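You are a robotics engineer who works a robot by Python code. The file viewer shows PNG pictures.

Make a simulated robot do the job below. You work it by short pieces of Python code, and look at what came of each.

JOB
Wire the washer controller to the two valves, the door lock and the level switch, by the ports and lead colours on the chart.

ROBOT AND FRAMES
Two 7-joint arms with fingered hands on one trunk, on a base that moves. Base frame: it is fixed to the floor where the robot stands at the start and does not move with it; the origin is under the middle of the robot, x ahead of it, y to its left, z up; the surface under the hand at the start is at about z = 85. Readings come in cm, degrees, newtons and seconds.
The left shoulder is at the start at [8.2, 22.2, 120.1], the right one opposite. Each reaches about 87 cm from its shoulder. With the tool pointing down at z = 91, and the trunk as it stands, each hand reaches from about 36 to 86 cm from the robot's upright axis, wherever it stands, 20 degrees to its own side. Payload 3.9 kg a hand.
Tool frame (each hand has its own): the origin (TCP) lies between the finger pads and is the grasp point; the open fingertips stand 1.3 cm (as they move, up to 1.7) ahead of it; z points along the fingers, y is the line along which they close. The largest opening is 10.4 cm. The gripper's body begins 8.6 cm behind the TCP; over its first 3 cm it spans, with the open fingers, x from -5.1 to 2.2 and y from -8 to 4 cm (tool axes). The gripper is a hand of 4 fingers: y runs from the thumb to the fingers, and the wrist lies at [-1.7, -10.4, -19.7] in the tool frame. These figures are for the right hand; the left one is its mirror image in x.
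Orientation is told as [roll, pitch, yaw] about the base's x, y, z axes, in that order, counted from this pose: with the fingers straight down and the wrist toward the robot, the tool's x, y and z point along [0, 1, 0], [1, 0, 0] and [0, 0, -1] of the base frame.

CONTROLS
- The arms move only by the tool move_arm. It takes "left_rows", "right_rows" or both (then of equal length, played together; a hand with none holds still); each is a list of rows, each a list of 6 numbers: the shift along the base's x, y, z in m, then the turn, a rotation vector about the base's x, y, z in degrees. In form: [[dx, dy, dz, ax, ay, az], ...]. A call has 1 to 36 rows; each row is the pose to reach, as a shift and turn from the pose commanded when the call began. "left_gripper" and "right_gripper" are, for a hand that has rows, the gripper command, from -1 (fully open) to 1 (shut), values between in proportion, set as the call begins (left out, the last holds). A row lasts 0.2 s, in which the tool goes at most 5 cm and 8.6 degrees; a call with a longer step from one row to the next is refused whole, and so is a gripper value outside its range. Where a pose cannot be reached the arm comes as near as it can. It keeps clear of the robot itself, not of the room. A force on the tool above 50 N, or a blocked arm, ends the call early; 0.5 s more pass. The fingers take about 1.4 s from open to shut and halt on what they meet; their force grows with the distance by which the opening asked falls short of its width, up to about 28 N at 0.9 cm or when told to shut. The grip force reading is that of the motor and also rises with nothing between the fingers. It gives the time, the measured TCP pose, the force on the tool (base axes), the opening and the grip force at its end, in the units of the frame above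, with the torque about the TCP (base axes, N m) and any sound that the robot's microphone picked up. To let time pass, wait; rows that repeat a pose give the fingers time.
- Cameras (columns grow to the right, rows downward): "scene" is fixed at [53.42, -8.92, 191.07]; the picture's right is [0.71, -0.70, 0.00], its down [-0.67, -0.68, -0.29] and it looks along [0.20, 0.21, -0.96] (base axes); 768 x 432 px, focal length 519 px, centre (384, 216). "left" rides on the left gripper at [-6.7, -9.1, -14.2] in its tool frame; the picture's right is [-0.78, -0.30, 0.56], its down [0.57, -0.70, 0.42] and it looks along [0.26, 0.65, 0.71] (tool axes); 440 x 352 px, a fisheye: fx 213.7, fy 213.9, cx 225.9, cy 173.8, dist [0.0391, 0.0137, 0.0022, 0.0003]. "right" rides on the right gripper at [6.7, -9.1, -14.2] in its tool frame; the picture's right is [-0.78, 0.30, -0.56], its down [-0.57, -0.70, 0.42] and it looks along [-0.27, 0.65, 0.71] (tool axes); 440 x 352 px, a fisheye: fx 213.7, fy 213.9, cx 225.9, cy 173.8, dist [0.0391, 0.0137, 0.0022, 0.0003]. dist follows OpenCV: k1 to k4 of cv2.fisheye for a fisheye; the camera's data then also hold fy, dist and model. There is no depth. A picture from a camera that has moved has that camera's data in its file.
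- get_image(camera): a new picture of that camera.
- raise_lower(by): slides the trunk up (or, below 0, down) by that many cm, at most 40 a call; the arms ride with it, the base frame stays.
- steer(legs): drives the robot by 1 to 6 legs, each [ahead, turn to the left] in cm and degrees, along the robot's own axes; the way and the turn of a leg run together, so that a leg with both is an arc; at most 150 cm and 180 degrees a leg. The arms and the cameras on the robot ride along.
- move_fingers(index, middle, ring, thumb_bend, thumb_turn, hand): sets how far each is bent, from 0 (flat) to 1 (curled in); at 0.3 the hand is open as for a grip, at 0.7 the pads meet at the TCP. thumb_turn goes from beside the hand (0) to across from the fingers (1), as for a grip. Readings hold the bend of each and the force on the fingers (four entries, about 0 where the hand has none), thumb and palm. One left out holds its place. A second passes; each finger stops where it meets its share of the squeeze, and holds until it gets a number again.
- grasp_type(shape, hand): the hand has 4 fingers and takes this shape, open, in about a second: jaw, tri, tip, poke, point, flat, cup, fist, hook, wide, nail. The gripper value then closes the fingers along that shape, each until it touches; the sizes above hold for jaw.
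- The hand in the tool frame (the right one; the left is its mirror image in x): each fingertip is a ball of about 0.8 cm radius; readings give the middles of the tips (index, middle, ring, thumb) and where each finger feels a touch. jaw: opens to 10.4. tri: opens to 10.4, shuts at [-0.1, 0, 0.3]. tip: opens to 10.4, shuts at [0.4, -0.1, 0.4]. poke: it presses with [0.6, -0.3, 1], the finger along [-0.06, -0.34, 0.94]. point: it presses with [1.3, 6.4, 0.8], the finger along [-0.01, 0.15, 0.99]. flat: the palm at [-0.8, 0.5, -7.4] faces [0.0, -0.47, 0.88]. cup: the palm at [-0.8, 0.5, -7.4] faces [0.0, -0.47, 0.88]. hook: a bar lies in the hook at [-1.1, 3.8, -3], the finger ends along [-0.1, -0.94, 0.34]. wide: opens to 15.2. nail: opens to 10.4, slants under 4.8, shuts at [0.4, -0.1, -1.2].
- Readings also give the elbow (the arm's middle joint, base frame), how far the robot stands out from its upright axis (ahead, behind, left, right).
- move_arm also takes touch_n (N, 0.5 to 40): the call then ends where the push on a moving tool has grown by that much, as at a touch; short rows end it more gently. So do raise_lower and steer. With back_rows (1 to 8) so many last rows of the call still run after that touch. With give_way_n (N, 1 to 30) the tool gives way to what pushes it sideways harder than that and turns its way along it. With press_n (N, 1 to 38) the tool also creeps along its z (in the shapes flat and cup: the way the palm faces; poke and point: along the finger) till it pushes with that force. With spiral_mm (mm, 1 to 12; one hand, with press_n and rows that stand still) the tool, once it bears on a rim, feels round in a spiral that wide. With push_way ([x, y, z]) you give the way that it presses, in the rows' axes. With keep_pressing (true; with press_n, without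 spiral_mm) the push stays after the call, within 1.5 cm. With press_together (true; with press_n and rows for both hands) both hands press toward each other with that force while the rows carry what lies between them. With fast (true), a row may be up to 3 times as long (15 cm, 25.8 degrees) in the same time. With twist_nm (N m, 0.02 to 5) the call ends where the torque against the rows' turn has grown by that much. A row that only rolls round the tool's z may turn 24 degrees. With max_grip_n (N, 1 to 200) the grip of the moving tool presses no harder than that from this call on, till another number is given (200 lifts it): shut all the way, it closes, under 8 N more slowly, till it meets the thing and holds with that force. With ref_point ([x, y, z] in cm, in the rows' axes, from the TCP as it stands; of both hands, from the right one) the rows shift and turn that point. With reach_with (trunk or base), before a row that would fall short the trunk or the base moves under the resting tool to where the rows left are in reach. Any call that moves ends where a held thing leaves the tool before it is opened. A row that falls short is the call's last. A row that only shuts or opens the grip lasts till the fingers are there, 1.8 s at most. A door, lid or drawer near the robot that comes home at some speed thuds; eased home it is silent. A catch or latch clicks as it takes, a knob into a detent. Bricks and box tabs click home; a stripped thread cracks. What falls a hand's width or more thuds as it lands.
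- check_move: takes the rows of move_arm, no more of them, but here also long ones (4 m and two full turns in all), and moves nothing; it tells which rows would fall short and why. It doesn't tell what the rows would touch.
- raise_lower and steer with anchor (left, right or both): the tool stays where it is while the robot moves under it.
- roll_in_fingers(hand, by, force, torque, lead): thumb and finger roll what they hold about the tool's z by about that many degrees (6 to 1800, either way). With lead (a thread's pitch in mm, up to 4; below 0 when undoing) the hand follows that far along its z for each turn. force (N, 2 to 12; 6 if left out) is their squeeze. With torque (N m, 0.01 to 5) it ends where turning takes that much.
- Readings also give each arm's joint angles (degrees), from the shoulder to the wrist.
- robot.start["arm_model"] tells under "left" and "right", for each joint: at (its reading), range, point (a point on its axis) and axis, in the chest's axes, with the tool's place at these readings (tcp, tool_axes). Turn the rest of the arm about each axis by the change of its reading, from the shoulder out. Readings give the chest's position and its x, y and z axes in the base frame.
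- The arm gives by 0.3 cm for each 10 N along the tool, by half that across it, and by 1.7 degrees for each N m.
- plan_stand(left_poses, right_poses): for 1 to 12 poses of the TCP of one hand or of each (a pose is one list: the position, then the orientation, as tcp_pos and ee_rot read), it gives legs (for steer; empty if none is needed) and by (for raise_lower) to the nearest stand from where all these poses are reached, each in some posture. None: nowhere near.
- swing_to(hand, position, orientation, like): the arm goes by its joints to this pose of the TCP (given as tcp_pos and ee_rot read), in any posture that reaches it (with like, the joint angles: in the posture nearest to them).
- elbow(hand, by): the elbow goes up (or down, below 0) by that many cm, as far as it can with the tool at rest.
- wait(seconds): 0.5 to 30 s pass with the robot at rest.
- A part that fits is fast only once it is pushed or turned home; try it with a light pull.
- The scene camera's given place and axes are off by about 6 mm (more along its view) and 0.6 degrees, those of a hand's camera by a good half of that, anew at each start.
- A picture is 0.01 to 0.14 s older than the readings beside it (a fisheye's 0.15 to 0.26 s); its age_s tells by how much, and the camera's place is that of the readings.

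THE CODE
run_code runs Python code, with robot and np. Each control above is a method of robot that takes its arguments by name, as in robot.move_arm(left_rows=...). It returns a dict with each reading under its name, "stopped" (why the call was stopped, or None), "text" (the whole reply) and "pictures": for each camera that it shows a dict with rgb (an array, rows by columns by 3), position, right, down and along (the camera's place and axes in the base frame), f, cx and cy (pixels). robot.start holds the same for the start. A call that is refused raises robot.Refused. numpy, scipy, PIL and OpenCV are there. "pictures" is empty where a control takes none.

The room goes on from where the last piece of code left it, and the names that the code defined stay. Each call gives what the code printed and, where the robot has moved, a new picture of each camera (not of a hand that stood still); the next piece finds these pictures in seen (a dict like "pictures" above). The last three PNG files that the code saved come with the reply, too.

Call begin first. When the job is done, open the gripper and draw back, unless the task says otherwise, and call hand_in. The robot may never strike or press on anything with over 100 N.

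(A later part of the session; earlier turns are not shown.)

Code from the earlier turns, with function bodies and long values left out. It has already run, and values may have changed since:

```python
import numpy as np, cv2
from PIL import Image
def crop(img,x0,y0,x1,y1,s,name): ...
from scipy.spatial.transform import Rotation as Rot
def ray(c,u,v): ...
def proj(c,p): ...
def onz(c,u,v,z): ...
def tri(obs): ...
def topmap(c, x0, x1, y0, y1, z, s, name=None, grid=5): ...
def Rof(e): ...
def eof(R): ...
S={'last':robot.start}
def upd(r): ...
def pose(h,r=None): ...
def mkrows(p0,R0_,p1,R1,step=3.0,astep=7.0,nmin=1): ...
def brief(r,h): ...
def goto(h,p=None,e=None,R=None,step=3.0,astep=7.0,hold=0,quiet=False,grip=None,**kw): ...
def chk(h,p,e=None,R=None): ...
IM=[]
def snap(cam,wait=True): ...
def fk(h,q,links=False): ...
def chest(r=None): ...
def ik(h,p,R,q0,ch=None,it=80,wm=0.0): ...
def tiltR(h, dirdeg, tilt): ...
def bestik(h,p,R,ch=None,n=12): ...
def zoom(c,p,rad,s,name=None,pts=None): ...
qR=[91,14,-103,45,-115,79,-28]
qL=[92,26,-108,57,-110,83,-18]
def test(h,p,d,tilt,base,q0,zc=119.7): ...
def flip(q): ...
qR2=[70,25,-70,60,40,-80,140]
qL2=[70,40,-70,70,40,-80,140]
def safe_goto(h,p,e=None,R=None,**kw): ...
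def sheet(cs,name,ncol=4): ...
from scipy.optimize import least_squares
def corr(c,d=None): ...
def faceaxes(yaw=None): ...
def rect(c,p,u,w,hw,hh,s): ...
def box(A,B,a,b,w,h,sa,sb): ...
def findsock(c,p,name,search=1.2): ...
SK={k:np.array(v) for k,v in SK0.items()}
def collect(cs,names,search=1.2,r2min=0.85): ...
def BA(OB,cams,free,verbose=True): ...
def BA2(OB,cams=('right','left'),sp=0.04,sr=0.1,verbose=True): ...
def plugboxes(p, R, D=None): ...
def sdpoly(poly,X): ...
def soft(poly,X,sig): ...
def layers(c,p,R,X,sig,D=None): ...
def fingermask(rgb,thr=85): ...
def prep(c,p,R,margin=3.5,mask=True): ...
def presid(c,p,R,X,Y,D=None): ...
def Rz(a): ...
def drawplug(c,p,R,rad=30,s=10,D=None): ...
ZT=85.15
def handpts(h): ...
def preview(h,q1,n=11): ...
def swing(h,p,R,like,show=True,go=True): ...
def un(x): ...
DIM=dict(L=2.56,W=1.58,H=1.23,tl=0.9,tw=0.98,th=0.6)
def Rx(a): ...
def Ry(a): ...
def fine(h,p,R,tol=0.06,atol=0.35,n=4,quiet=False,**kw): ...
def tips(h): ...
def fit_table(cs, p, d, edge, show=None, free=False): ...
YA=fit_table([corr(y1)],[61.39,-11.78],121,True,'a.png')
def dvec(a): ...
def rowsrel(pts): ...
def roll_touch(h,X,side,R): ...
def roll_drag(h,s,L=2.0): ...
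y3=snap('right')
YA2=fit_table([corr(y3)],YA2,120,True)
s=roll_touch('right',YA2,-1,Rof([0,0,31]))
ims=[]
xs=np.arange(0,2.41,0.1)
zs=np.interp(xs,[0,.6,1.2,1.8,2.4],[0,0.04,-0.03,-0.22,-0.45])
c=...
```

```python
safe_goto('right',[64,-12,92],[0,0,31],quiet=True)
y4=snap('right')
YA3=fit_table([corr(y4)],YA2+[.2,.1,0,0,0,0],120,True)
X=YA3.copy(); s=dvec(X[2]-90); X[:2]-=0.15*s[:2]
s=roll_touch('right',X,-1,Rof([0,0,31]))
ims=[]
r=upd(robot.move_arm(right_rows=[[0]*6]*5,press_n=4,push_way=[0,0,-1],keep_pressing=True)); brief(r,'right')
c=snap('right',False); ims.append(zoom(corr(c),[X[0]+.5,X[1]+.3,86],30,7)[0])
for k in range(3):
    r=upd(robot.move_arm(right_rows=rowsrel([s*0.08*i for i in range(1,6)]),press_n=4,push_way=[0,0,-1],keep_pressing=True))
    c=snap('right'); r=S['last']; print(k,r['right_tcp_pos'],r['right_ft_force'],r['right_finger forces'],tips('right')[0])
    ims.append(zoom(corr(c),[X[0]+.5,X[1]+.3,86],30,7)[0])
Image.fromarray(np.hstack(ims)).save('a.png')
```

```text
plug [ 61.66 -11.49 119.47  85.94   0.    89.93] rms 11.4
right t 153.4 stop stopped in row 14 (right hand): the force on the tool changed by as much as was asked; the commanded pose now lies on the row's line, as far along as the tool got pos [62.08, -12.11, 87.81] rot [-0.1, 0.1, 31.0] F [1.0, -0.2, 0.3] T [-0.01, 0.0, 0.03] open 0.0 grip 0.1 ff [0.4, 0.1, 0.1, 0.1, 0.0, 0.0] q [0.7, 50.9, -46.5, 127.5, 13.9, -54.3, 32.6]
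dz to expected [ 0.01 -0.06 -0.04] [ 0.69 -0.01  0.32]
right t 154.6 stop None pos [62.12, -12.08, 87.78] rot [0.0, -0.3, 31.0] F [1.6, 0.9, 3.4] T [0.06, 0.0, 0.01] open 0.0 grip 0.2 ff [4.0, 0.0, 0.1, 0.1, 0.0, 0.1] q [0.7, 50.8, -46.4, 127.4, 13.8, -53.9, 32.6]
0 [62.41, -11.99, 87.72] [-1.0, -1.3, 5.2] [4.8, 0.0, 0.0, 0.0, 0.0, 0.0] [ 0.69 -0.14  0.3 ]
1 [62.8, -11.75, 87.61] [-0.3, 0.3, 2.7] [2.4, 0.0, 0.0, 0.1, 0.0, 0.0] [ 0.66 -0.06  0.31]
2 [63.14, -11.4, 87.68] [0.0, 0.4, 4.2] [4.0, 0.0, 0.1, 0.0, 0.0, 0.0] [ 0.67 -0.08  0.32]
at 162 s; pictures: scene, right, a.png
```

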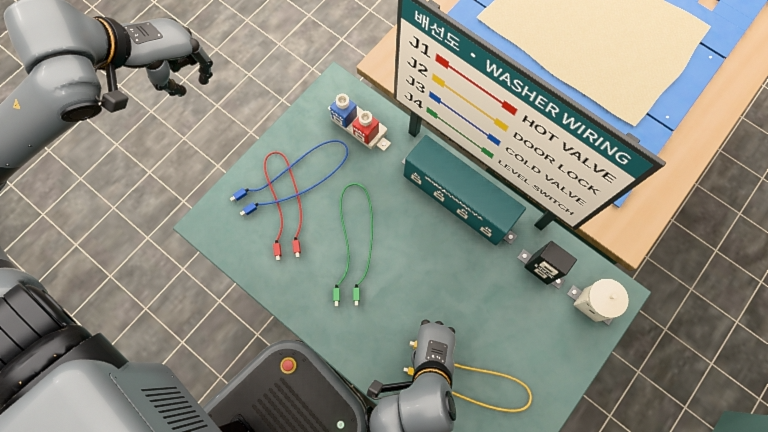

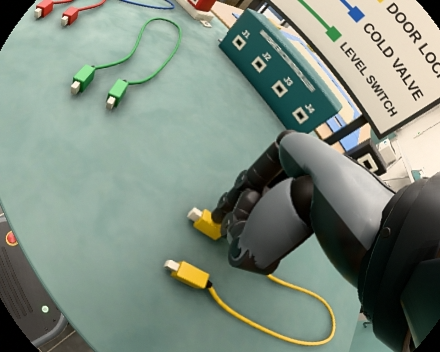

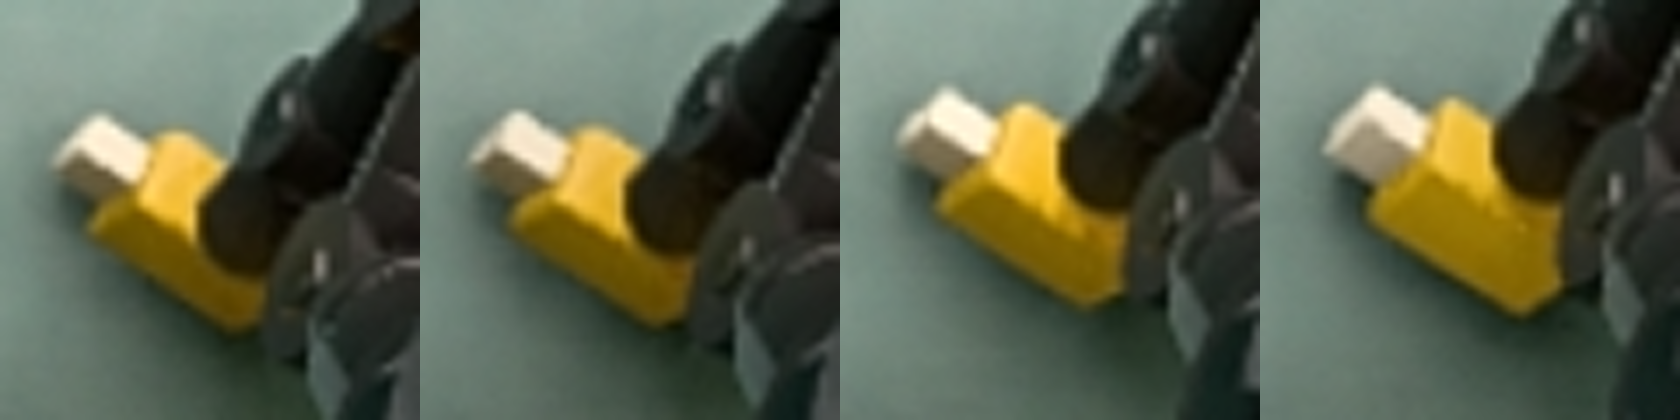

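```python
ims=[]
for k in range(4):
    r=upd(robot.move_arm(right_rows=rowsrel([s*0.08*i for i in range(1,5)]),press_n=3,push_way=[0,0,-1],keep_pressing=True))
    c=snap('right'); r=S['last']; print(k,r['right_tcp_pos'],r['right_ft_force'],r['right_finger forces'],tips('right')[0])
    ims.append(zoom(corr(c),[X[0]+1.5,X[1]+.9,86],30,7)[0])
    if r['right_tcp_pos'][2]<87.2: break
Image.fromarray(np.hstack(ims)).save('a.png')
```

```text
0 [63.38, -11.35, 87.75] [0.4, 0.1, 1.6] [2.0, 0.0, 0.0, 0.1, 0.0, 0.1] [ 0.67 -0.08  0.32]
1 [63.61, -11.16, 87.37] [-0.9, 0.6, 0.7] [0.2, 0.0, 0.0, 0.0, 0.0, 0.1] [ 0.57 -0.61  0.01]
2 [64.07, -11.06, 87.33] [1.6, -0.2, 2.6] [2.7, 0.1, 0.0, 0.1, 0.0, 0.0] [0.66 0.01 0.28]
3 [64.35, -10.83, 86.79] [0.3, 0.2, 0.3] [0.0, 0.0, 0.1, 0.0, 0.0, 0.1] [0.66 0.01 0.28]
at 169 s; pictures: scene, right, a.png
```

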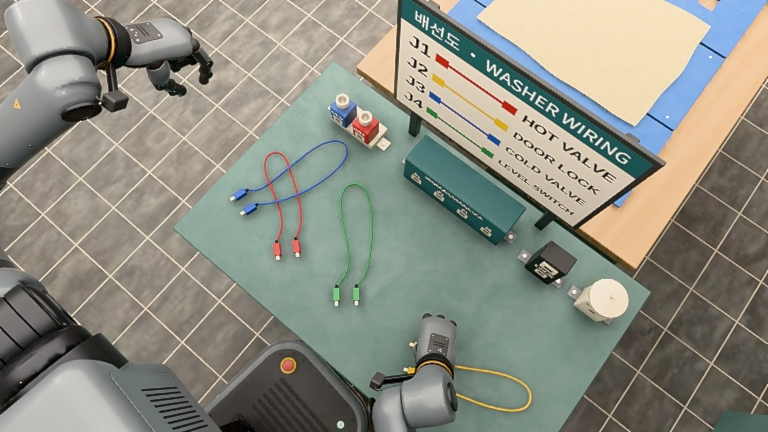

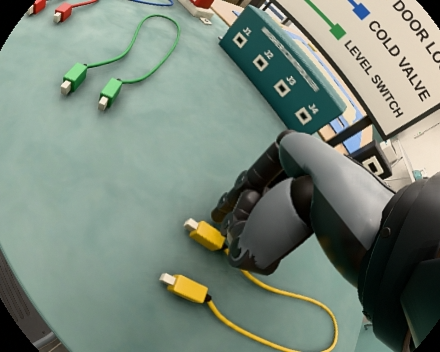

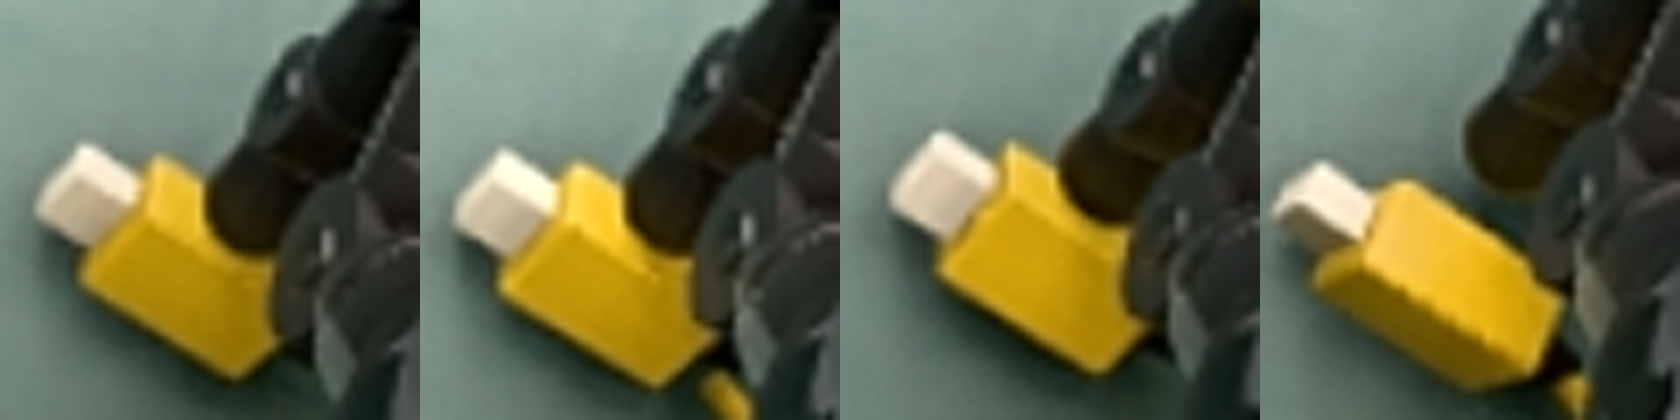

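```python
p0,Rc=pose('right'); goto('right',p0+[0,0,5],quiet=True)
cs=IM[-8:]
tp=[[0.69,-0.01,0.32],[0.69,-0.14,0.3],[.66,-.06,.31],[.67,-.08,.32],[.67,-.08,.32],[.57,-.61,.01],[.66,.01,.28],[.66,.01,.28]]
x=np.array([X[0]+.15*s[0],X[1]+.15*s[1],119.5,85.94,0,90.])
ims=[]
for c,t,r0 in zip(cs,tp,[0,0,5,15,25,30,35,0]):
    cc=corr(c); x[5]=90+r0
    def un(x):
        ro=np.radians(x[5]-90); z=ZT+0.5*(DIM['W']*abs(np.cos(ro))+DIM['H']*abs(np.sin(ro)))-0.03*abs(np.sin(2*ro))
        return np.array([x[0],x[1],z]),Rz(x[2])@Rx(x[5])
    for it in range(3):
        XX,Y=prep(cc,*un(x),margin=4)
        o=least_squares(lambda x:np.r_[presid(cc,*un(x),XX,Y),x[3]-85.94,x[4]],x,x_scale=[.1,.1,2,.1,2,2],loss='soft_l1',f_scale=15,max_nfev=20); x=o.x
    p,R=un(x); ball=c['tp']+c['tR']@np.array(t)
    print(c['id'],'plug s %.2f dir %.1f roll %.1f'%((p-np.r_[YA3[:2],0])@s,x[2],x[5]-90),'ball s %.2f z %.2f'%((ball-np.r_[YA3[:2],0])@s,ball[2]-ZT),'in plug',np.round(R.T@(ball-p),2))
    ims.append(drawplug(cc,p,R,28,7))
Image.fromarray(np.vstack([np.hstack(ims[:4]),np.hstack(ims[4:])])).save('a.png')
```

```text
46 plug s 0.25 dir 123.1 roll 0.8 ball s 0.08 z 2.31 in plug [-0.02  1.51 -0.18]
47 plug s 0.27 dir 125.9 roll 5.6 ball s 0.25 z 2.27 in plug [-0.13  1.42 -0.17]
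48 plug s 0.59 dir 121.2 roll -0.0 ball s 0.79 z 2.15 in plug [-0.1   1.36  0.2 ]
49 plug s 0.65 dir 121.5 roll 12.1 ball s 1.24 z 2.21 in plug [0.11 1.42 0.31]
50 plug s 0.84 dir 121.6 roll 18.6 ball s 1.47 z 2.28 in plug [-0.05  1.49  0.17]
51 plug s 0.72 dir 121.8 roll 19.2 ball s 1.24 z 2.21 in plug [-0.04  1.38  0.07]
52 plug s 0.74 dir 111.9 roll 39.6 ball s 2.31 z 1.90 in plug [0.09 1.72 0.62]
53 plug s 0.75 dir 123.1 roll -24.2 ball s 2.66 z 1.36 in plug [-0.42 -0.4   1.9 ]
at 170 s; pictures: scene, right, a.png
```

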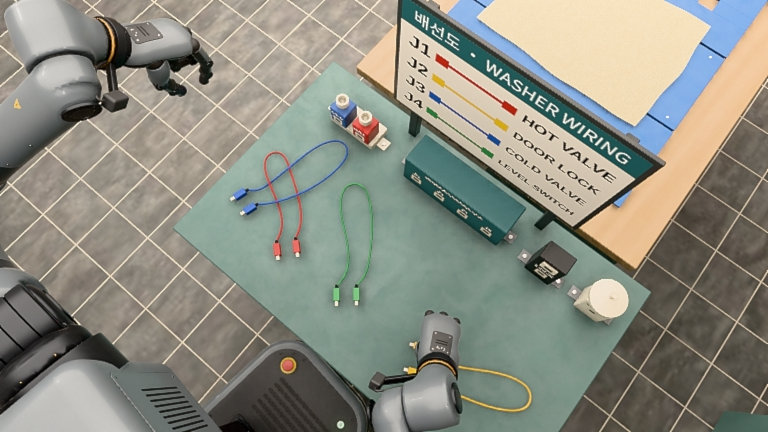

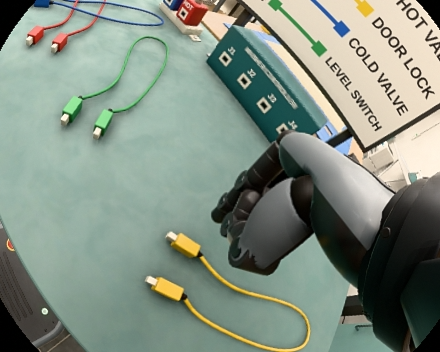

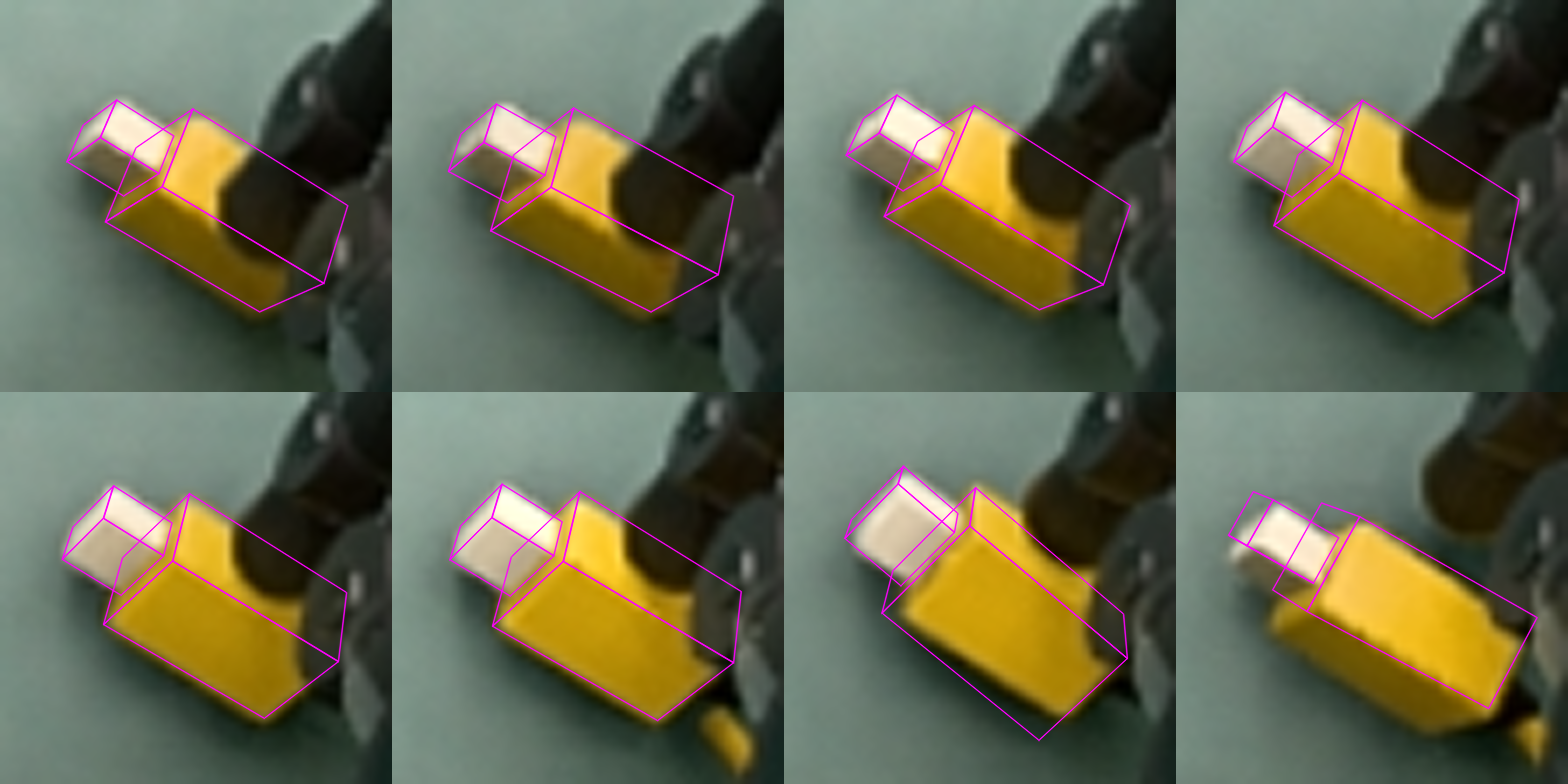

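```python
y5=snap('right')
YA4=fit_table([corr(y5)],[62.1,-11.2],120,True)
Rr=Rof([0,0,YA4[2]])
safe_goto('right',[62,-12,94],R=Rr)
print(tips('right'))
X=YA4.copy(); s=dvec(X[2]-90); X[:2]+=0.1*s[:2]
s=roll_touch('right',X,-1,Rr)
c=snap('right'); brief(S['last'],'right')
p,R=pose('right'); print('ball s',(p+R@tips('right')[0]-np.r_[YA4[:2],0])@s)
zoom(corr(c),[X[0],X[1],86],40,10,'a.png');
```

```text
plug [ 61.95 -11.35 118.17  85.94   0.03  89.53] rms 11.7
right t 173.3 stop None pos [61.82, -11.89, 93.92] rot [0.3, 0.1, 118.6] F [0.0, -0.7, -0.1] T [0.0, 0.03, -0.03] open 0.0 grip 0.1 ff [0.0, 0.1, 0.0, 0.1, 0.1, 0.0] q [35.6, 59.0, -48.9, 116.1, 98.4, -73.7, -67.1]
[[ 0.66  0.01  0.28]
 [-1.13 -0.44 -4.59]
 [-2.99 -0.71 -5.36]
 [ 0.74 -0.39 -4.  ]]
right t 179.8 stop stopped in row 11 (right hand): the force on the tool changed by as much as was asked; the commanded pose now lies on the row's line, as far along as the tool got pos [62.83, -10.79, 87.77] rot [-0.2, 0.0, 118.0] F [0.2, 0.7, 1.3] T [0.01, 0.01, -0.01] open 0.0 grip 0.0 ff [1.4, 0.1, 0.1, 0.0, 0.1, 0.1] q [34.2, 52.5, -53.6, 107.3, 93.2, -70.2, -71.8]
dz to expected [ 0.03  0.12 -0.04] [0.66 0.01 0.28]
right t 180.3 stop None pos [62.83, -10.78, 87.77] rot [-0.3, 0.0, 118.0] F [-0.2, -0.2, 0.2] T [0.04, -0.03, 0.0] open 0.0 grip 0.1 ff [0.5, 0.0, 0.1, 0.0, 0.1, 0.0] q [34.2, 52.5, -53.5, 107.3, 93.2, -70.2, -71.7]
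ball s 0.38754432197085514
at 180 s; pictures: scene, right, a.png
```

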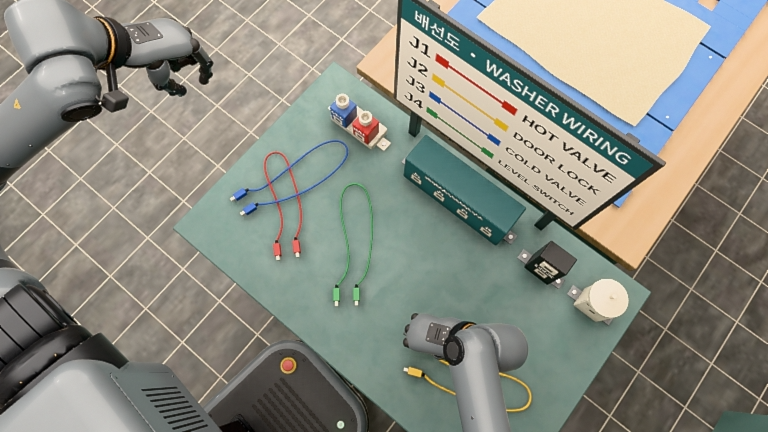

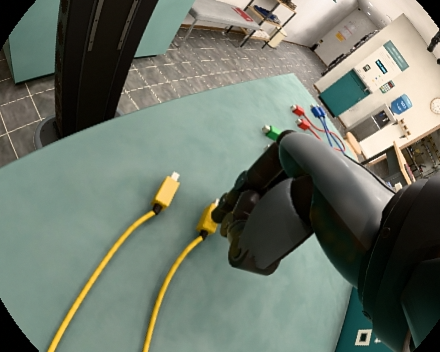

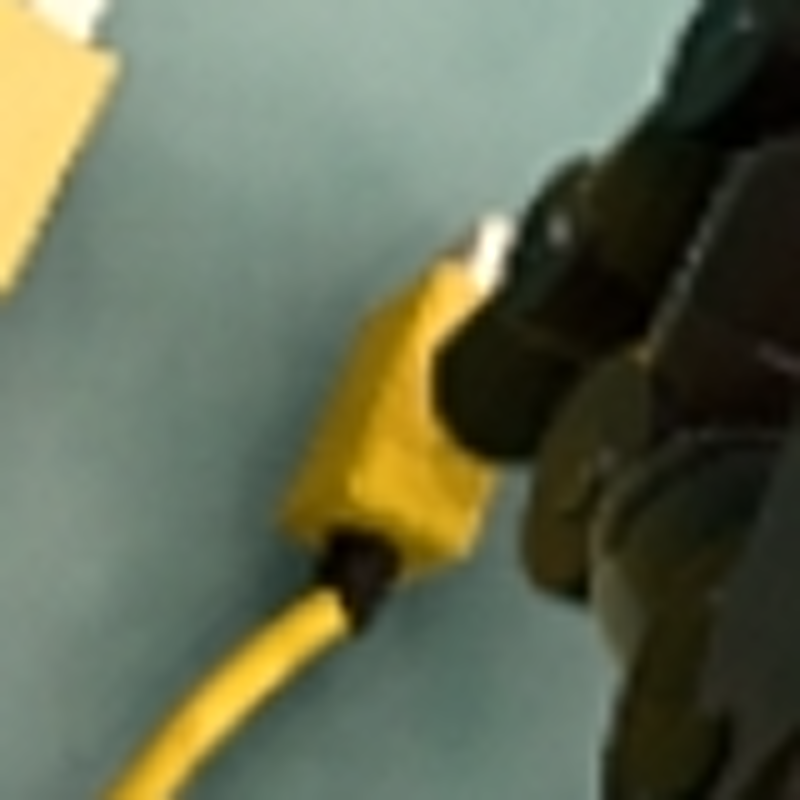

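```python
xs=np.array([0,0.15,0.4,0.8,1.2,1.6,1.9]); zs=np.interp(xs,[0,.4,.83,1.27,1.74,2.2],[0,0.05,0.06,0,-0.12,-0.3])-0.15
r=upd(robot.move_arm(right_rows=rowsrel([s*x+[0,0,z] for x,z in zip(xs,zs)]))); brief(r,'right'); print(tips('right')[0])
c=snap('right',False)
p,R=pose('right'); print('ball s',(p+R@tips('right')[0]-np.r_[YA4[:2],0])@s)
zoom(corr(c),[X[0]+1,X[1]+.5,86],40,10,'a.png');
```

```text
right t 182.0 stop None pos [64.54, -10.21, 87.35] rot [-0.2, 0.0, 118.0] F [-0.6, 0.0, 0.9] T [-0.03, 0.01, -0.04] open 0.0 grip 0.0 ff [0.4, 0.0, 0.0, 0.0, 0.0, 0.0] q [36.3, 49.3, -54.0, 102.8, 93.2, -71.1, -72.7]
[0.66 0.01 0.28]
ball s 2.163586933513061
at 182 s; pictures: scene, right, a.png
```

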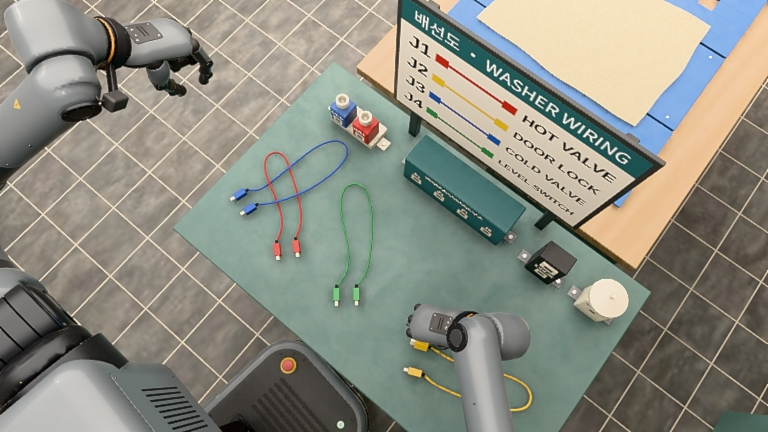

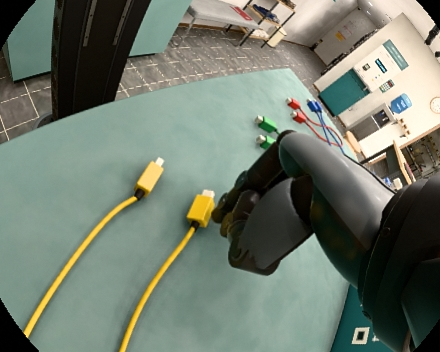

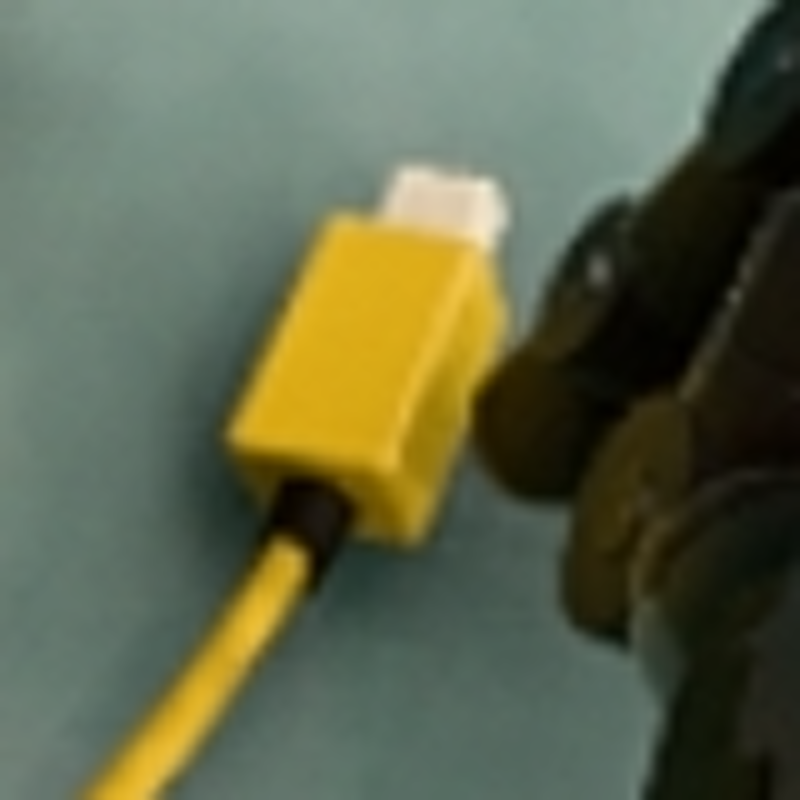

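```python
c=snap('right'); print(S['last']['right_finger forces'])
a=zoom(corr(c),[X[0]+1,X[1]+.5,86],40,8)[0]
p0,Rc=pose('right'); goto('right',p0+[0,0,4],step=0.5,quiet=True)
c=snap('right')
b=zoom(corr(c),[X[0]+1,X[1]+.5,86],40,8)[0]
Image.fromarray(np.hstack([a,b])).save('a.png')
```

```text
[0.4, 0.0, 0.1, 0.0, 0.1, 0.0]
at 185 s; pictures: scene, right, a.png
```

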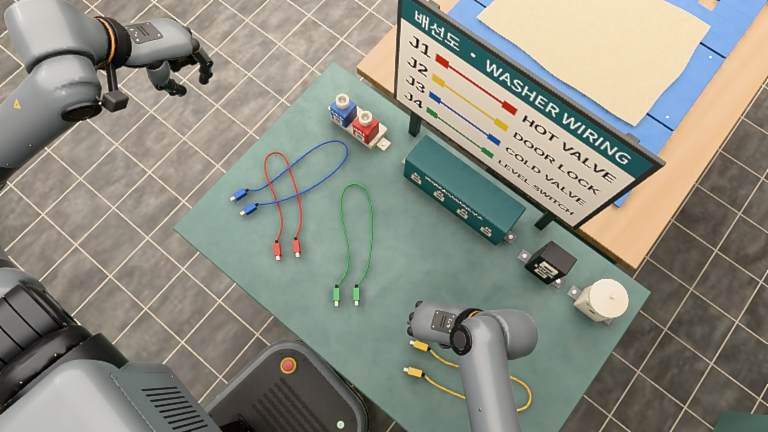

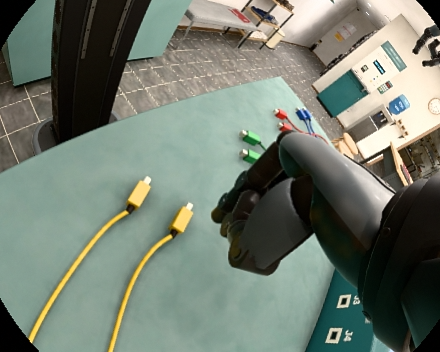

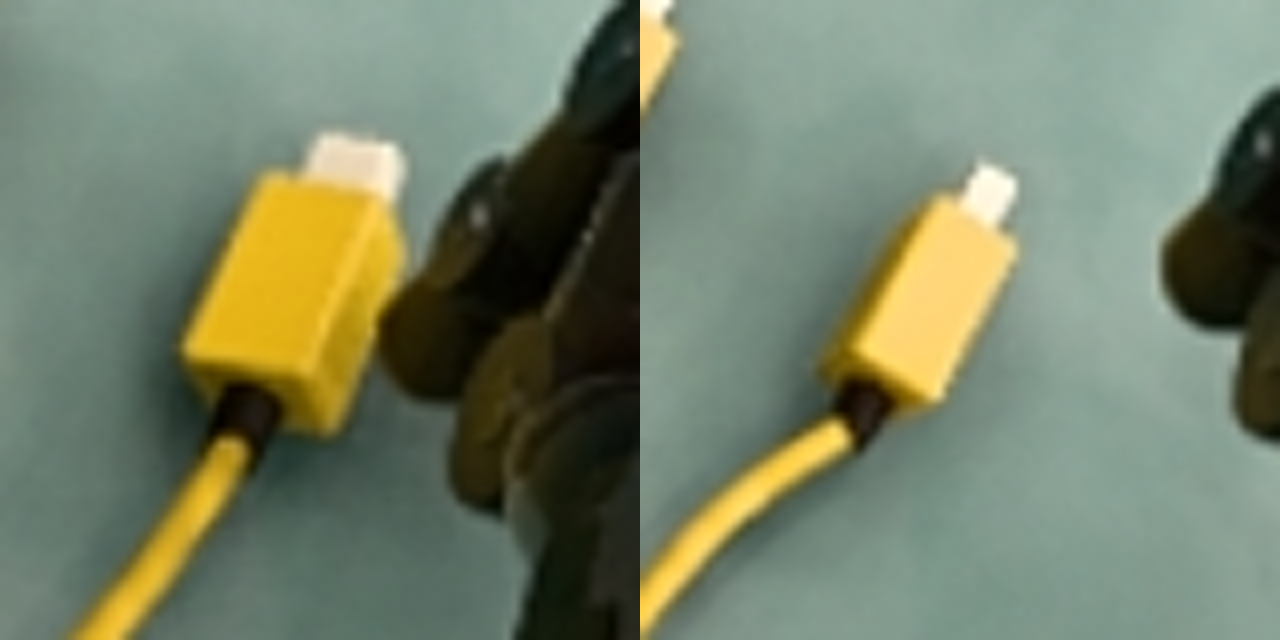

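```python
UP=np.array([0,0,1.])
def pinchR(h,fwd,up,th,psi=15):
    sg=1 if h=='right' else -1; t=np.radians(th); fwd=np.array(fwd,float); up=np.array(up,float)
    Z=np.sin(t)*fwd-np.cos(t)*up; e=np.cos(t)*fwd+np.sin(t)*up; X=sg*e
    return np.array([X,np.cross(Z,X),Z]).T@Rz(sg*psi)
def PC(h): return np.array([0.42 if h=='right' else -0.42,-0.05,0.35])
def Gpose(h,p,f,a,th=30,df=0.6):
    R=pinchR(h,-np.array(f),a,th,16); return np.array(p)+df*np.array(f)-R@PC(h),R
def Hpose(h,p,f,u,th=45,df=-0.35):
    R=pinchR(h,f,u,th,14.5); return np.array(p)+df*np.array(f)-R@PC(h),R
def tk(h,pR,q0,ch=None):
    q,e,m,pts=ik(h,pR[0],pR[1],q0,ch,it=60,wm=0.15)
    return 'e%.1f m%.0f %s el%s'%(e,m,np.round(q).astype(int).tolist(),np.round(pts[3]).astype(int).tolist())
NN=faceaxes()[0]
for k in ['J2','J3','J4','lock','level']:
    pR=Hpose('right',SK[k]-1.28*NN,NN,UP); print('R',k,tk('right',pR,qR),'|',tk('right',pR,qR2))
for k in ['cold','hot','J1','J2','J3']:
    pR=Hpose('left',SK[k]-1.28*NN,NN,UP); print('L',k,tk('left',pR,qL),'|',tk('left',pR,qL2))
print('pick yel L',tk('left',Gpose('left',[61.9,-11.3,86],dvec(118),UP),[40,20,-40,80,20,-70,90]))
print('pick red R',tk('right',Gpose('right',[57,23,86],dvec(235),UP),[40,20,-40,80,20,-70,90]))
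print('pick grn R',tk('right',Gpose('right',[59,6,86],dvec(228),UP),[40,20,-40,80,20,-70,90]))
def rolled(d,ro):
    f=dvec(d); M=Rot.from_rotvec(f*ro,degrees=True).as_matrix(); return f,M@UP,M@dvec(d-90)
for P_ in [[66,0,108],[70,0,102]]:
  for d in [90,110,70]:
    for ro in [-45,-70]:
        f,a,u=rolled(d,ro)
        print(P_,d,ro,np.round(a,1),'G',tk('left',Gpose('left',P_,f,a),[10,40,-30,110,0,-30,60]),'H',tk('right',Hpose('right',P_,f,u),[40,60,-40,100,90,-70,20]))
```

```text
R J2 e0.0 m10 [80, -13, -105, 23, -122, 77, 0] el[52, -7, 122] | e1.3 m0 [47, -23, -42, 27, -27, -83, 172] el[45, -7, 112]
R J3 e0.0 m24 [83, 1, -110, 43, -120, 76, 7] el[56, -13, 124] | e0.0 m5 [36, -15, -38, 45, -35, -84, 167] el[44, -11, 108]
R J4 e0.0 m35 [84, 12, -111, 54, -121, 74, 10] el[57, -18, 126] | e0.0 m13 [29, -10, -32, 56, -40, -82, 159] el[42, -14, 106]
R lock e0.0 m35 [82, 31, -112, 68, -129, 67, 10] el[57, -27, 128] | e0.0 m22 [21, -1, -21, 68, -39, -74, 147] el[40, -20, 104]
R level e0.0 m29 [78, 46, -110, 70, -135, 59, 3] el[55, -35, 128] | e0.0 m32 [20, 9, -14, 71, -31, -67, 139] el[40, -25, 104]
L cold e0.0 m29 [77, 54, -110, 84, -135, 70, 16] el[53, 38, 129] | e0.0 m26 [9, 3, -6, 83, -41, -74, 141] el[35, 23, 102]
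L hot e0.0 m34 [80, 45, -112, 80, -130, 74, 19] el[55, 34, 129] | e0.0 m21 [11, -2, -11, 79, -46, -78, 146] el[36, 21, 102]
L J1 e0.0 m35 [83, 20, -112, 62, -118, 79, 19] el[58, 22, 127] | e0.0 m12 [23, -11, -21, 62, -48, -86, 160] el[40, 15, 105]
L J2 e0.0 m33 [83, 10, -110, 49, -116, 81, 15] el[57, 17, 125] | e0.0 m4 [31, -14, -25, 50, -45, -89, 168] el[43, 12, 107]
L J3 e0.0 m19 [80, -4, -107, 30, -117, 82, 8] el[54, 11, 122] | e1.5 m0 [43, -21, -24, 32, -42, -87, 172] el[45, 8, 111]
pick yel L e0.0 m23 [-3, 0, -61, 95, -38, -77, 117] el[27, 20, 101]
pick red R e0.0 m5 [3, -18, -73, 71, -41, -87, 136] el[29, -11, 103]
pick grn R e0.0 m22 [-15, -1, -59, 100, -50, -80, 123] el[21, -19, 101]
[66, 0, 108] 90 -45 [-0.7  0.   0.7] G e0.0 m14 [-17, 19, -45, 130, -51, -37, 83] el[20, 29, 102] H e0.0 m22 [53, 59, -52, 122, 92, -73, 108] el[48, -43, 124]
[66, 0, 108] 90 -70 [-0.9  0.   0.3] G e0.0 m15 [-39, -8, -39, 122, -19, 13, 20] el[12, 15, 106] H e0.0 m8 [34, 56, -43, 136, 57, -72, 108] el[43, -43, 117]
[66, 0, 108] 110 -45 [-0.7 -0.2  0.7] G e0.0 m21 [-13, 12, -54, 123, -74, -59, 99] el[22, 26, 101] H e0.0 m34 [62, 54, -57, 110, 103, -78, 84] el[51, -40, 126]
[66, 0, 108] 110 -70 [-0.9 -0.3  0.3] G e0.0 m13 [-42, -10, -49, 127, 38, 24, -50] el[10, 13, 107] H e0.0 m17 [44, 59, -47, 127, 78, -66, 83] el[46, -43, 121]
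[66, 0, 108] 70 -45 [-0.7  0.2  0.7] G e0.0 m11 [-8, 37, -40, 133, -18, -25, 73] el[25, 38, 105] H e0.0 m12 [41, 58, -44, 132, 76, -74, 133] el[45, -43, 120]
[66, 0, 108] 70 -70 [-0.9  0.3  0.3] G e0.0 m25 [-22, 14, -32, 119, -25, 15, 54] el[18, 28, 102] H e0.0 m4 [24, 41, -41, 140, 33, -89, 125] el[41, -39, 110]
[70, 0, 102] 90 -45 [-0.7  0.   0.7] G e0.0 m28 [-17, 11, -38, 116, -55, -24, 87] el[20, 26, 102] H e0.0 m35 [51, 52, -55, 109, 87, -71, 100] el[49, -40, 121]
[70, 0, 102] 90 -70 [-0.9  0.   0.3] G e0.0 m16 [-28, -7, -33, 109, -5, 18, 12] el[16, 17, 103] H e0.0 m20 [33, 50, -48, 124, 52, -66, 102] el[43, -42, 115]
[70, 0, 102] 110 -45 [-0.7 -0.2  0.7] G e0.0 m34 [-11, 11, -48, 110, -76, -52, 110] el[23, 25, 101] H e0.0 m37 [59, 46, -60, 96, 98, -78, 76] el[52, -37, 122]
[70, 0, 102] 110 -70 [-0.9 -0.3  0.3] G e0.0 m17 [-28, -6, -41, 114, 48, 32, -48] el[16, 17, 103] H e0.0 m29 [43, 52, -51, 115, 74, -62, 75] el[47, -41, 118]
[70, 0, 102] 70 -45 [-0.7  0.2  0.7] G e0.0 m25 [-7, 29, -38, 119, -14, -16, 65] el[26, 35, 103] H e0.0 m24 [39, 51, -48, 120, 70, -72, 125] el[45, -41, 117]
[70, 0, 102] 70 -70 [-0.9  0.3  0.3] G e0.0 m35 [-15, 12, -30, 104, -17, 22, 47] el[22, 27, 101] H e0.0 m16 [21, 37, -42, 128, 28, -80, 118] el[40, -37, 108]
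at 185 s; pictures: none, as the robot has not moved
```

```python
y6=snap('right',False)
YA5=fit_table([corr(y6)],[62.3,-11.1],118,True)
goto('right',[64,-20,106],[0,0,90],quiet=True)
f,a,u=rolled(100,-45)
pH,RH=Hpose('right',[69,-2,101],f,u)
swing('right',[68,-24,108],RH,[55,55,-55,105,-88,72,-85],go=False)
pG,RG=Gpose('left',np.r_[YA5[:2],86],dvec(YA5[2]),UP)
swing('left',pG+[2,6,14],RG,[-3,10,-61,95,-38,-77,117],go=False)
```

```text
plug [ 62.56 -11.3  116.06  85.94   0.01  89.97] rms 10.3
ik 0.0 32 [  46.   79.  -52.   85.  -65.   83. -137.]
0.0 tcp [ 64. -20. 106.] minz 105.0 max n 67.0 cam [ 57. -29. 120.] elbow [ 36. -50. 127.]
0.1 tcp [ 75. -23. 108.] minz 107.0 max n 76.0 cam [ 63. -31. 118.] elbow [ 37. -50. 127.]
0.2 tcp [ 84. -27. 113.] minz 113.0 max n 82.0 cam [ 68. -34. 118.] elbow [ 37. -50. 127.]
0.3 tcp [ 90. -29. 121.] minz 118.0 max n 87.0 cam [ 74. -37. 120.] elbow [ 38. -49. 127.]
0.4 tcp [ 91. -28. 128.] minz 123.0 max n 89.0 cam [ 78. -39. 124.] elbow [ 38. -49. 128.]
0.5 tcp [ 90. -25. 133.] minz 126.0 max n 87.0 cam [ 80. -39. 129.] elbow [ 39. -49. 128.]
0.6 tcp [ 86. -20. 134.] minz 127.0 max n 84.0 cam [ 81. -37. 133.] elbow [ 39. -49. 128.]
0.7 tcp [ 82. -16. 131.] minz 124.0 max n 82.0 cam [ 81. -34. 135.] elbow [ 40. -49. 128.]
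0.8 tcp [ 77. -15. 124.] minz 117.0 max n 79.0 cam [ 79. -30. 134.] elbow [ 40. -49. 128.]
0.9 tcp [ 72. -17. 115.] minz 110.0 max n 76.0 cam [ 77. -27. 130.] elbow [ 41. -48. 128.]
1.0 tcp [ 68. -24. 108.] minz 105.0 max n 71.0 cam [ 75. -27. 125.] elbow [ 41. -48. 128.]
ik 0.0 21 [ -1.  -2. -53. 118. -33. -93.  94.]
0.0 tcp [ 62.  42. 120.] minz 119.0 max n 71.0 cam [ 53.  35. 134.] elbow [ 23.  49. 120.]
0.1 tcp [ 63.  43. 114.] minz 113.0 max n 73.0 cam [ 56.  36. 129.] elbow [ 23.  48. 116.]
0.2 tcp [ 64.  42. 108.] minz 107.0 max n 74.0 cam [ 58.  35. 124.] elbow [ 24.  46. 113.]
0.3 tcp [ 64.  40. 103.] minz 102.0 max n 74.0 cam [ 61.  33. 119.] elbow [ 24.  43. 110.]
0.4 tcp [65. 36. 98.] minz 97.0 max n 74.0 cam [ 62.  30. 115.] elbow [ 25.  40. 107.]
0.5 tcp [65. 31. 94.] minz 93.0 max n 74.0 cam [ 64.  25. 112.] elbow [ 25.  37. 105.]
0.6 tcp [65. 25. 92.] minz 91.0 max n 74.0 cam [ 64.  19. 109.] elbow [ 26.  34. 103.]
0.7 tcp [65. 18. 91.] minz 90.0 max n 73.0 cam [ 64.  12. 109.] elbow [ 26.  30. 102.]
0.8 tcp [65. 10. 92.] minz 91.0 max n 72.0 cam [ 63.   5. 110.] elbow [ 27.  26. 101.]
0.9 tcp [65.  3. 95.] minz 94.0 max n 70.0 cam [ 61.  -2. 112.] elbow [ 28.  23. 101.]
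1.0 tcp [ 64.  -4. 100.] minz 99.0 max n 67.0 cam [ 58.  -8. 117.] elbow [ 28.  19. 101.]
at 187 s; pictures: scene, right
```

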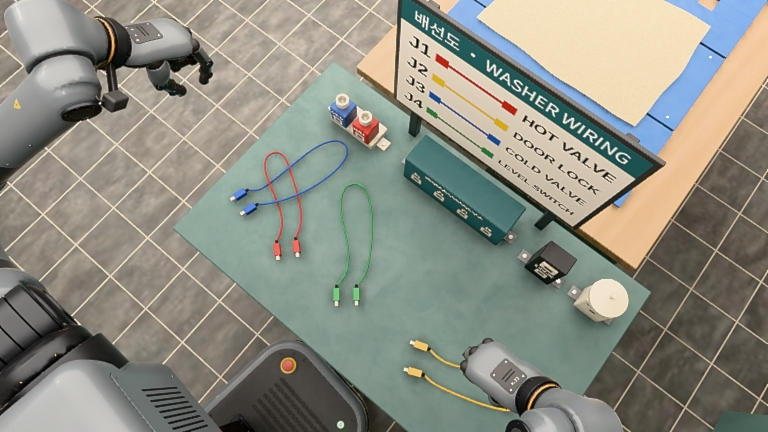

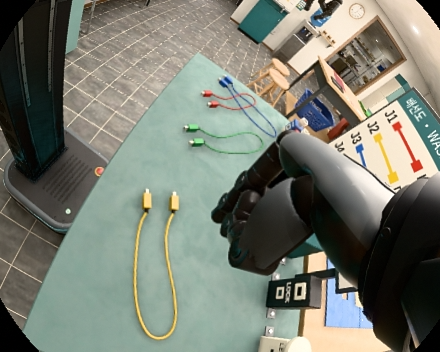

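```python
try:
    swing('right',[66,-27,108],RH,[55,55,-55,105,-88,72,-85],show=False)
except robot.Refused as ex: print('refused',ex)
upd(robot.grasp_type(shape='tip',hand='right'))
r=upd(robot.move_arm(right_rows=[[0]*6]*2,right_gripper=0.4)); print(tips('right'),r['right_opening'])
upd(robot.grasp_type(shape='tip',hand='left'))
r=upd(robot.move_arm(left_rows=[[0]*6]*2,left_gripper=0.45)); print(tips('left'),r['left_opening'])
safe_goto('left',[66,25,106],[0,0,20])
swing('left',pG+[2,6,12],RG,[-3,10,-61,95,-38,-77,117])
```

```text
right t 191.5 stop None pos [66.03, -27.07, 107.94] rot [31.8, 54.1, -7.2] F [-0.1, -0.3, 0.1] T [0.0, 0.0, 0.0] open 0.0 grip 0.1 ff [0.0, 0.1, 0.1, 0.0, 0.1, 0.0] q [40.1, 83.5, -48.2, 87.3, -63.0, 83.4, -141.2]
[[ 0.84  2.25  0.38]
 [-1.13 -0.44 -4.59]
 [-2.99 -0.71 -5.36]
 [ 0.01 -2.26  0.29]] 2.73
[[-0.89  2.17  0.39]
 [ 1.12 -0.28 -4.63]
 [ 3.01 -0.7  -5.23]
 [ 0.06 -2.28  0.28]] 2.91
left t 200.5 stop None pos [66.07, 25.28, 105.92] rot [0.0, 0.2, 20.0] F [0.0, 0.4, -0.5] T [-0.02, -0.06, 0.0] open 2.91 grip 0.1 ff [0.1, 0.0, 0.0, 0.1, 0.0, 0.1] q [-48.7, 127.8, 30.1, 141.9, 44.9, -55.8, 110.6]
ik 0.0 22 [ -2.  -1. -53. 116. -33. -90.  96.]
0.0 tcp [ 66.  25. 106.] minz 105.0 max n 74.0 cam [ 60.  16. 120.] elbow [ 36.  46. 144.]
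0.1 tcp [ 68.  33. 107.] minz 106.0 max n 76.0 cam [ 62.  23. 121.] elbow [ 31.  49. 140.]
0.2 tcp [ 67.  40. 106.] minz 105.0 max n 76.0 cam [ 62.  28. 120.] elbow [ 26.  51. 135.]
0.3 tcp [ 66.  44. 103.] minz 102.0 max n 74.0 cam [ 62.  32. 117.] elbow [ 23.  51. 130.]
0.4 tcp [64. 45. 99.] minz 98.0 max n 73.0 cam [ 61.  33. 113.] elbow [ 21.  50. 123.]
0.5 tcp [63. 42. 94.] minz 93.0 max n 71.0 cam [ 61.  32. 109.] elbow [ 20.  48. 117.]
0.6 tcp [62. 36. 90.] minz 89.0 max n 70.0 cam [ 61.  27. 105.] elbow [ 20.  44. 111.]
0.7 tcp [63. 28. 87.] minz 86.0 max n 70.0 cam [ 61.  20. 104.] elbow [ 21.  39. 106.]
0.8 tcp [64. 18. 88.] minz 87.0 max n 70.0 cam [ 61.  11. 104.] elbow [ 23.  33. 103.]
0.9 tcp [64.  6. 91.] minz 90.0 max n 69.0 cam [ 60.   1. 108.] elbow [ 25.  26. 101.]
1.0 tcp [64. -4. 98.] minz 97.0 max n 67.0 cam [ 58.  -8. 115.] elbow [ 28.  20. 101.]
left t 204.8 stop None pos [63.93, -4.41, 97.94] rot [-29.0, 7.6, 40.0] F [-1.6, 1.4, 0.2] T [0.01, 0.02, 0.0] open 2.91 grip 0.1 ff [0.1, 0.0, 0.0, 0.0, 0.0, 0.0] q [5.1, 6.9, -56.4, 118.0, -26.1, -93.9, 104.2]
at 205 s; pictures: scene, right, left
```

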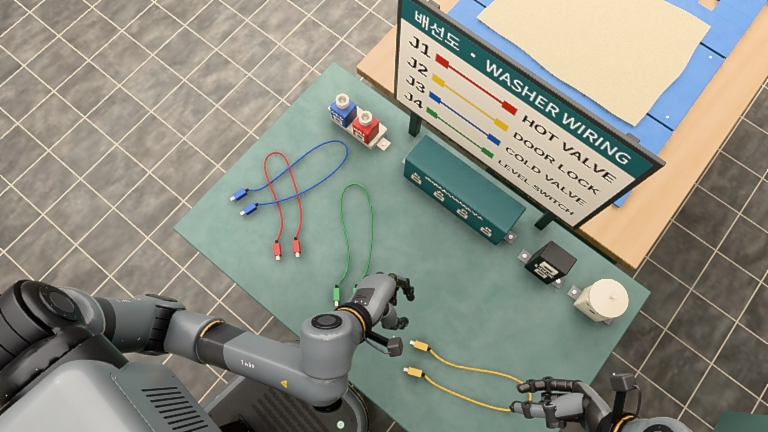

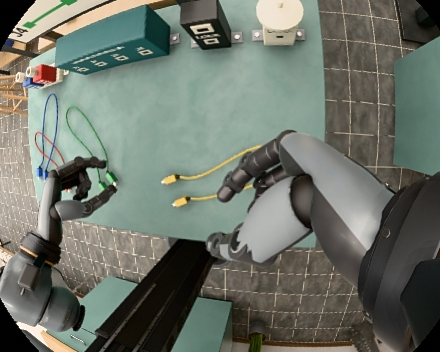

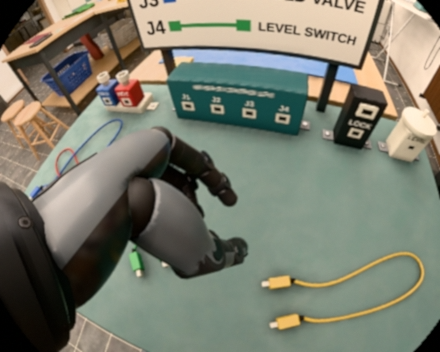

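```python
def balls(h):
    p,R=pose(h); t=tips(h); return p+t[[0,3]]@R.T
def relplug(pts,p,R): return np.round((np.array(pts)-p)@R,2)
r=upd(robot.move_arm(left_rows=[[0]*6]*2,left_gripper=0.52)); print(tips('left'),r['left_opening'])
pG,RG=Gpose('left',np.r_[YA5[:2],86.1],dvec(YA5[2]),UP)
safe_goto('left',pG+[0,0,4],R=RG)
l1=snap('left')
YA6=fit_table([corr(l1)],YA5,YA5[2],True,'a.png')
print(relplug(balls('left'),np.r_[YA5[:2],85.94],Rz(YA5[2])))
```

```text
[[-0.82  1.63  0.38]
 [ 1.1  -0.29 -4.64]
 [ 2.99 -0.71 -5.55]
 [ 0.   -1.96  0.35]] 2.27
left t 206.9 stop None pos [61.93, -10.26, 90.34] rot [-29.1, 8.1, 39.6] F [-0.2, -0.3, 0.0] T [-0.02, 0.0, 0.01] open 2.31 grip 0.1 ff [0.1, 0.0, 0.0, 0.1, 0.0, 0.0] q [9.6, 7.3, -66.9, 103.7, -25.7, -87.6, 120.3]
plug [ 62.27 -11.13 115.24  85.94   0.    89.99] rms 12.1
[[ 0.85 -1.99  4.17]
 [ 0.61  2.09  4.41]]
at 207 s; pictures: scene, left, a.png
```

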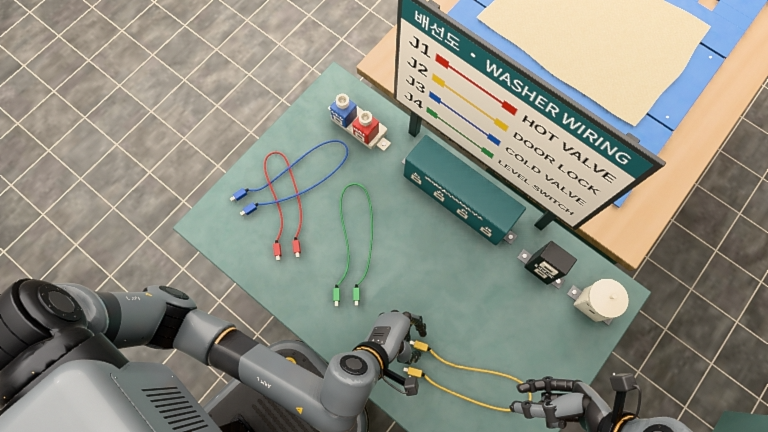

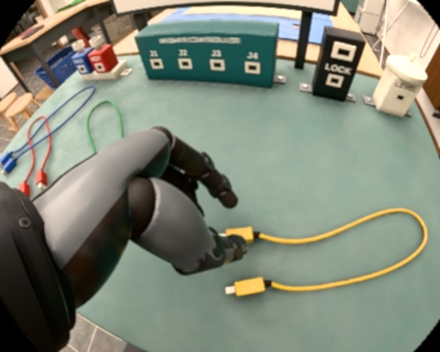

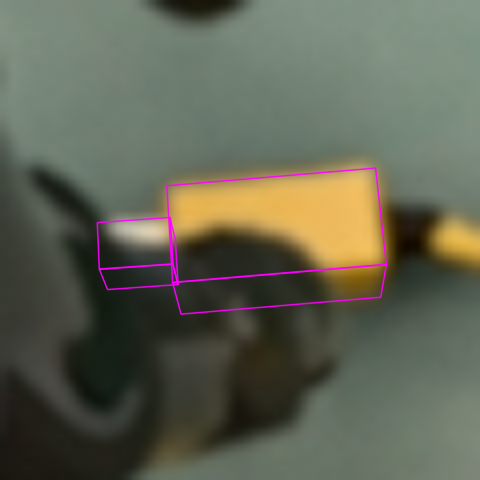

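```python
pG,RG=Gpose('left',np.r_[YA6[:2],86.12],dvec(YA6[2]),UP)
fine('left',pG+[0,0,1.5],RG,quiet=True)
fine('left',pG,RG,touch_n=3,step=0.3)
l2=snap('left')
YA7=fit_table([corr(l2)],YA6,YA6[2],True,'a.png')
print(relplug(balls('left'),np.r_[YA7[:2],85.94],Rz(YA7[2])))
```

```text
left t 213.4 stop stopped in row 1 (left hand): the force on the tool changed by as much as was asked; the commanded pose now lies on the row's line, as far along as the tool got pos [61.72, -10.12, 86.35] rot [-29.2, 8.1, 38.9] F [0.0, -0.1, 2.0] T [0.05, -0.02, -0.01] open 2.25 grip 0.1 ff [2.0, 0.0, 0.0, 0.0, 0.0, 0.0] q [8.8, 8.9, -68.2, 98.5, -26.2, -81.4, 123.8]
   err [-0.    0.01  0.14]
plug [ 62.29 -11.29 115.94  85.94  -0.08  90.65] rms 11.2
[[ 0.72 -2.03  0.06]
 [ 0.66  1.98  0.42]]
at 214 s; pictures: scene, left, a.png
```

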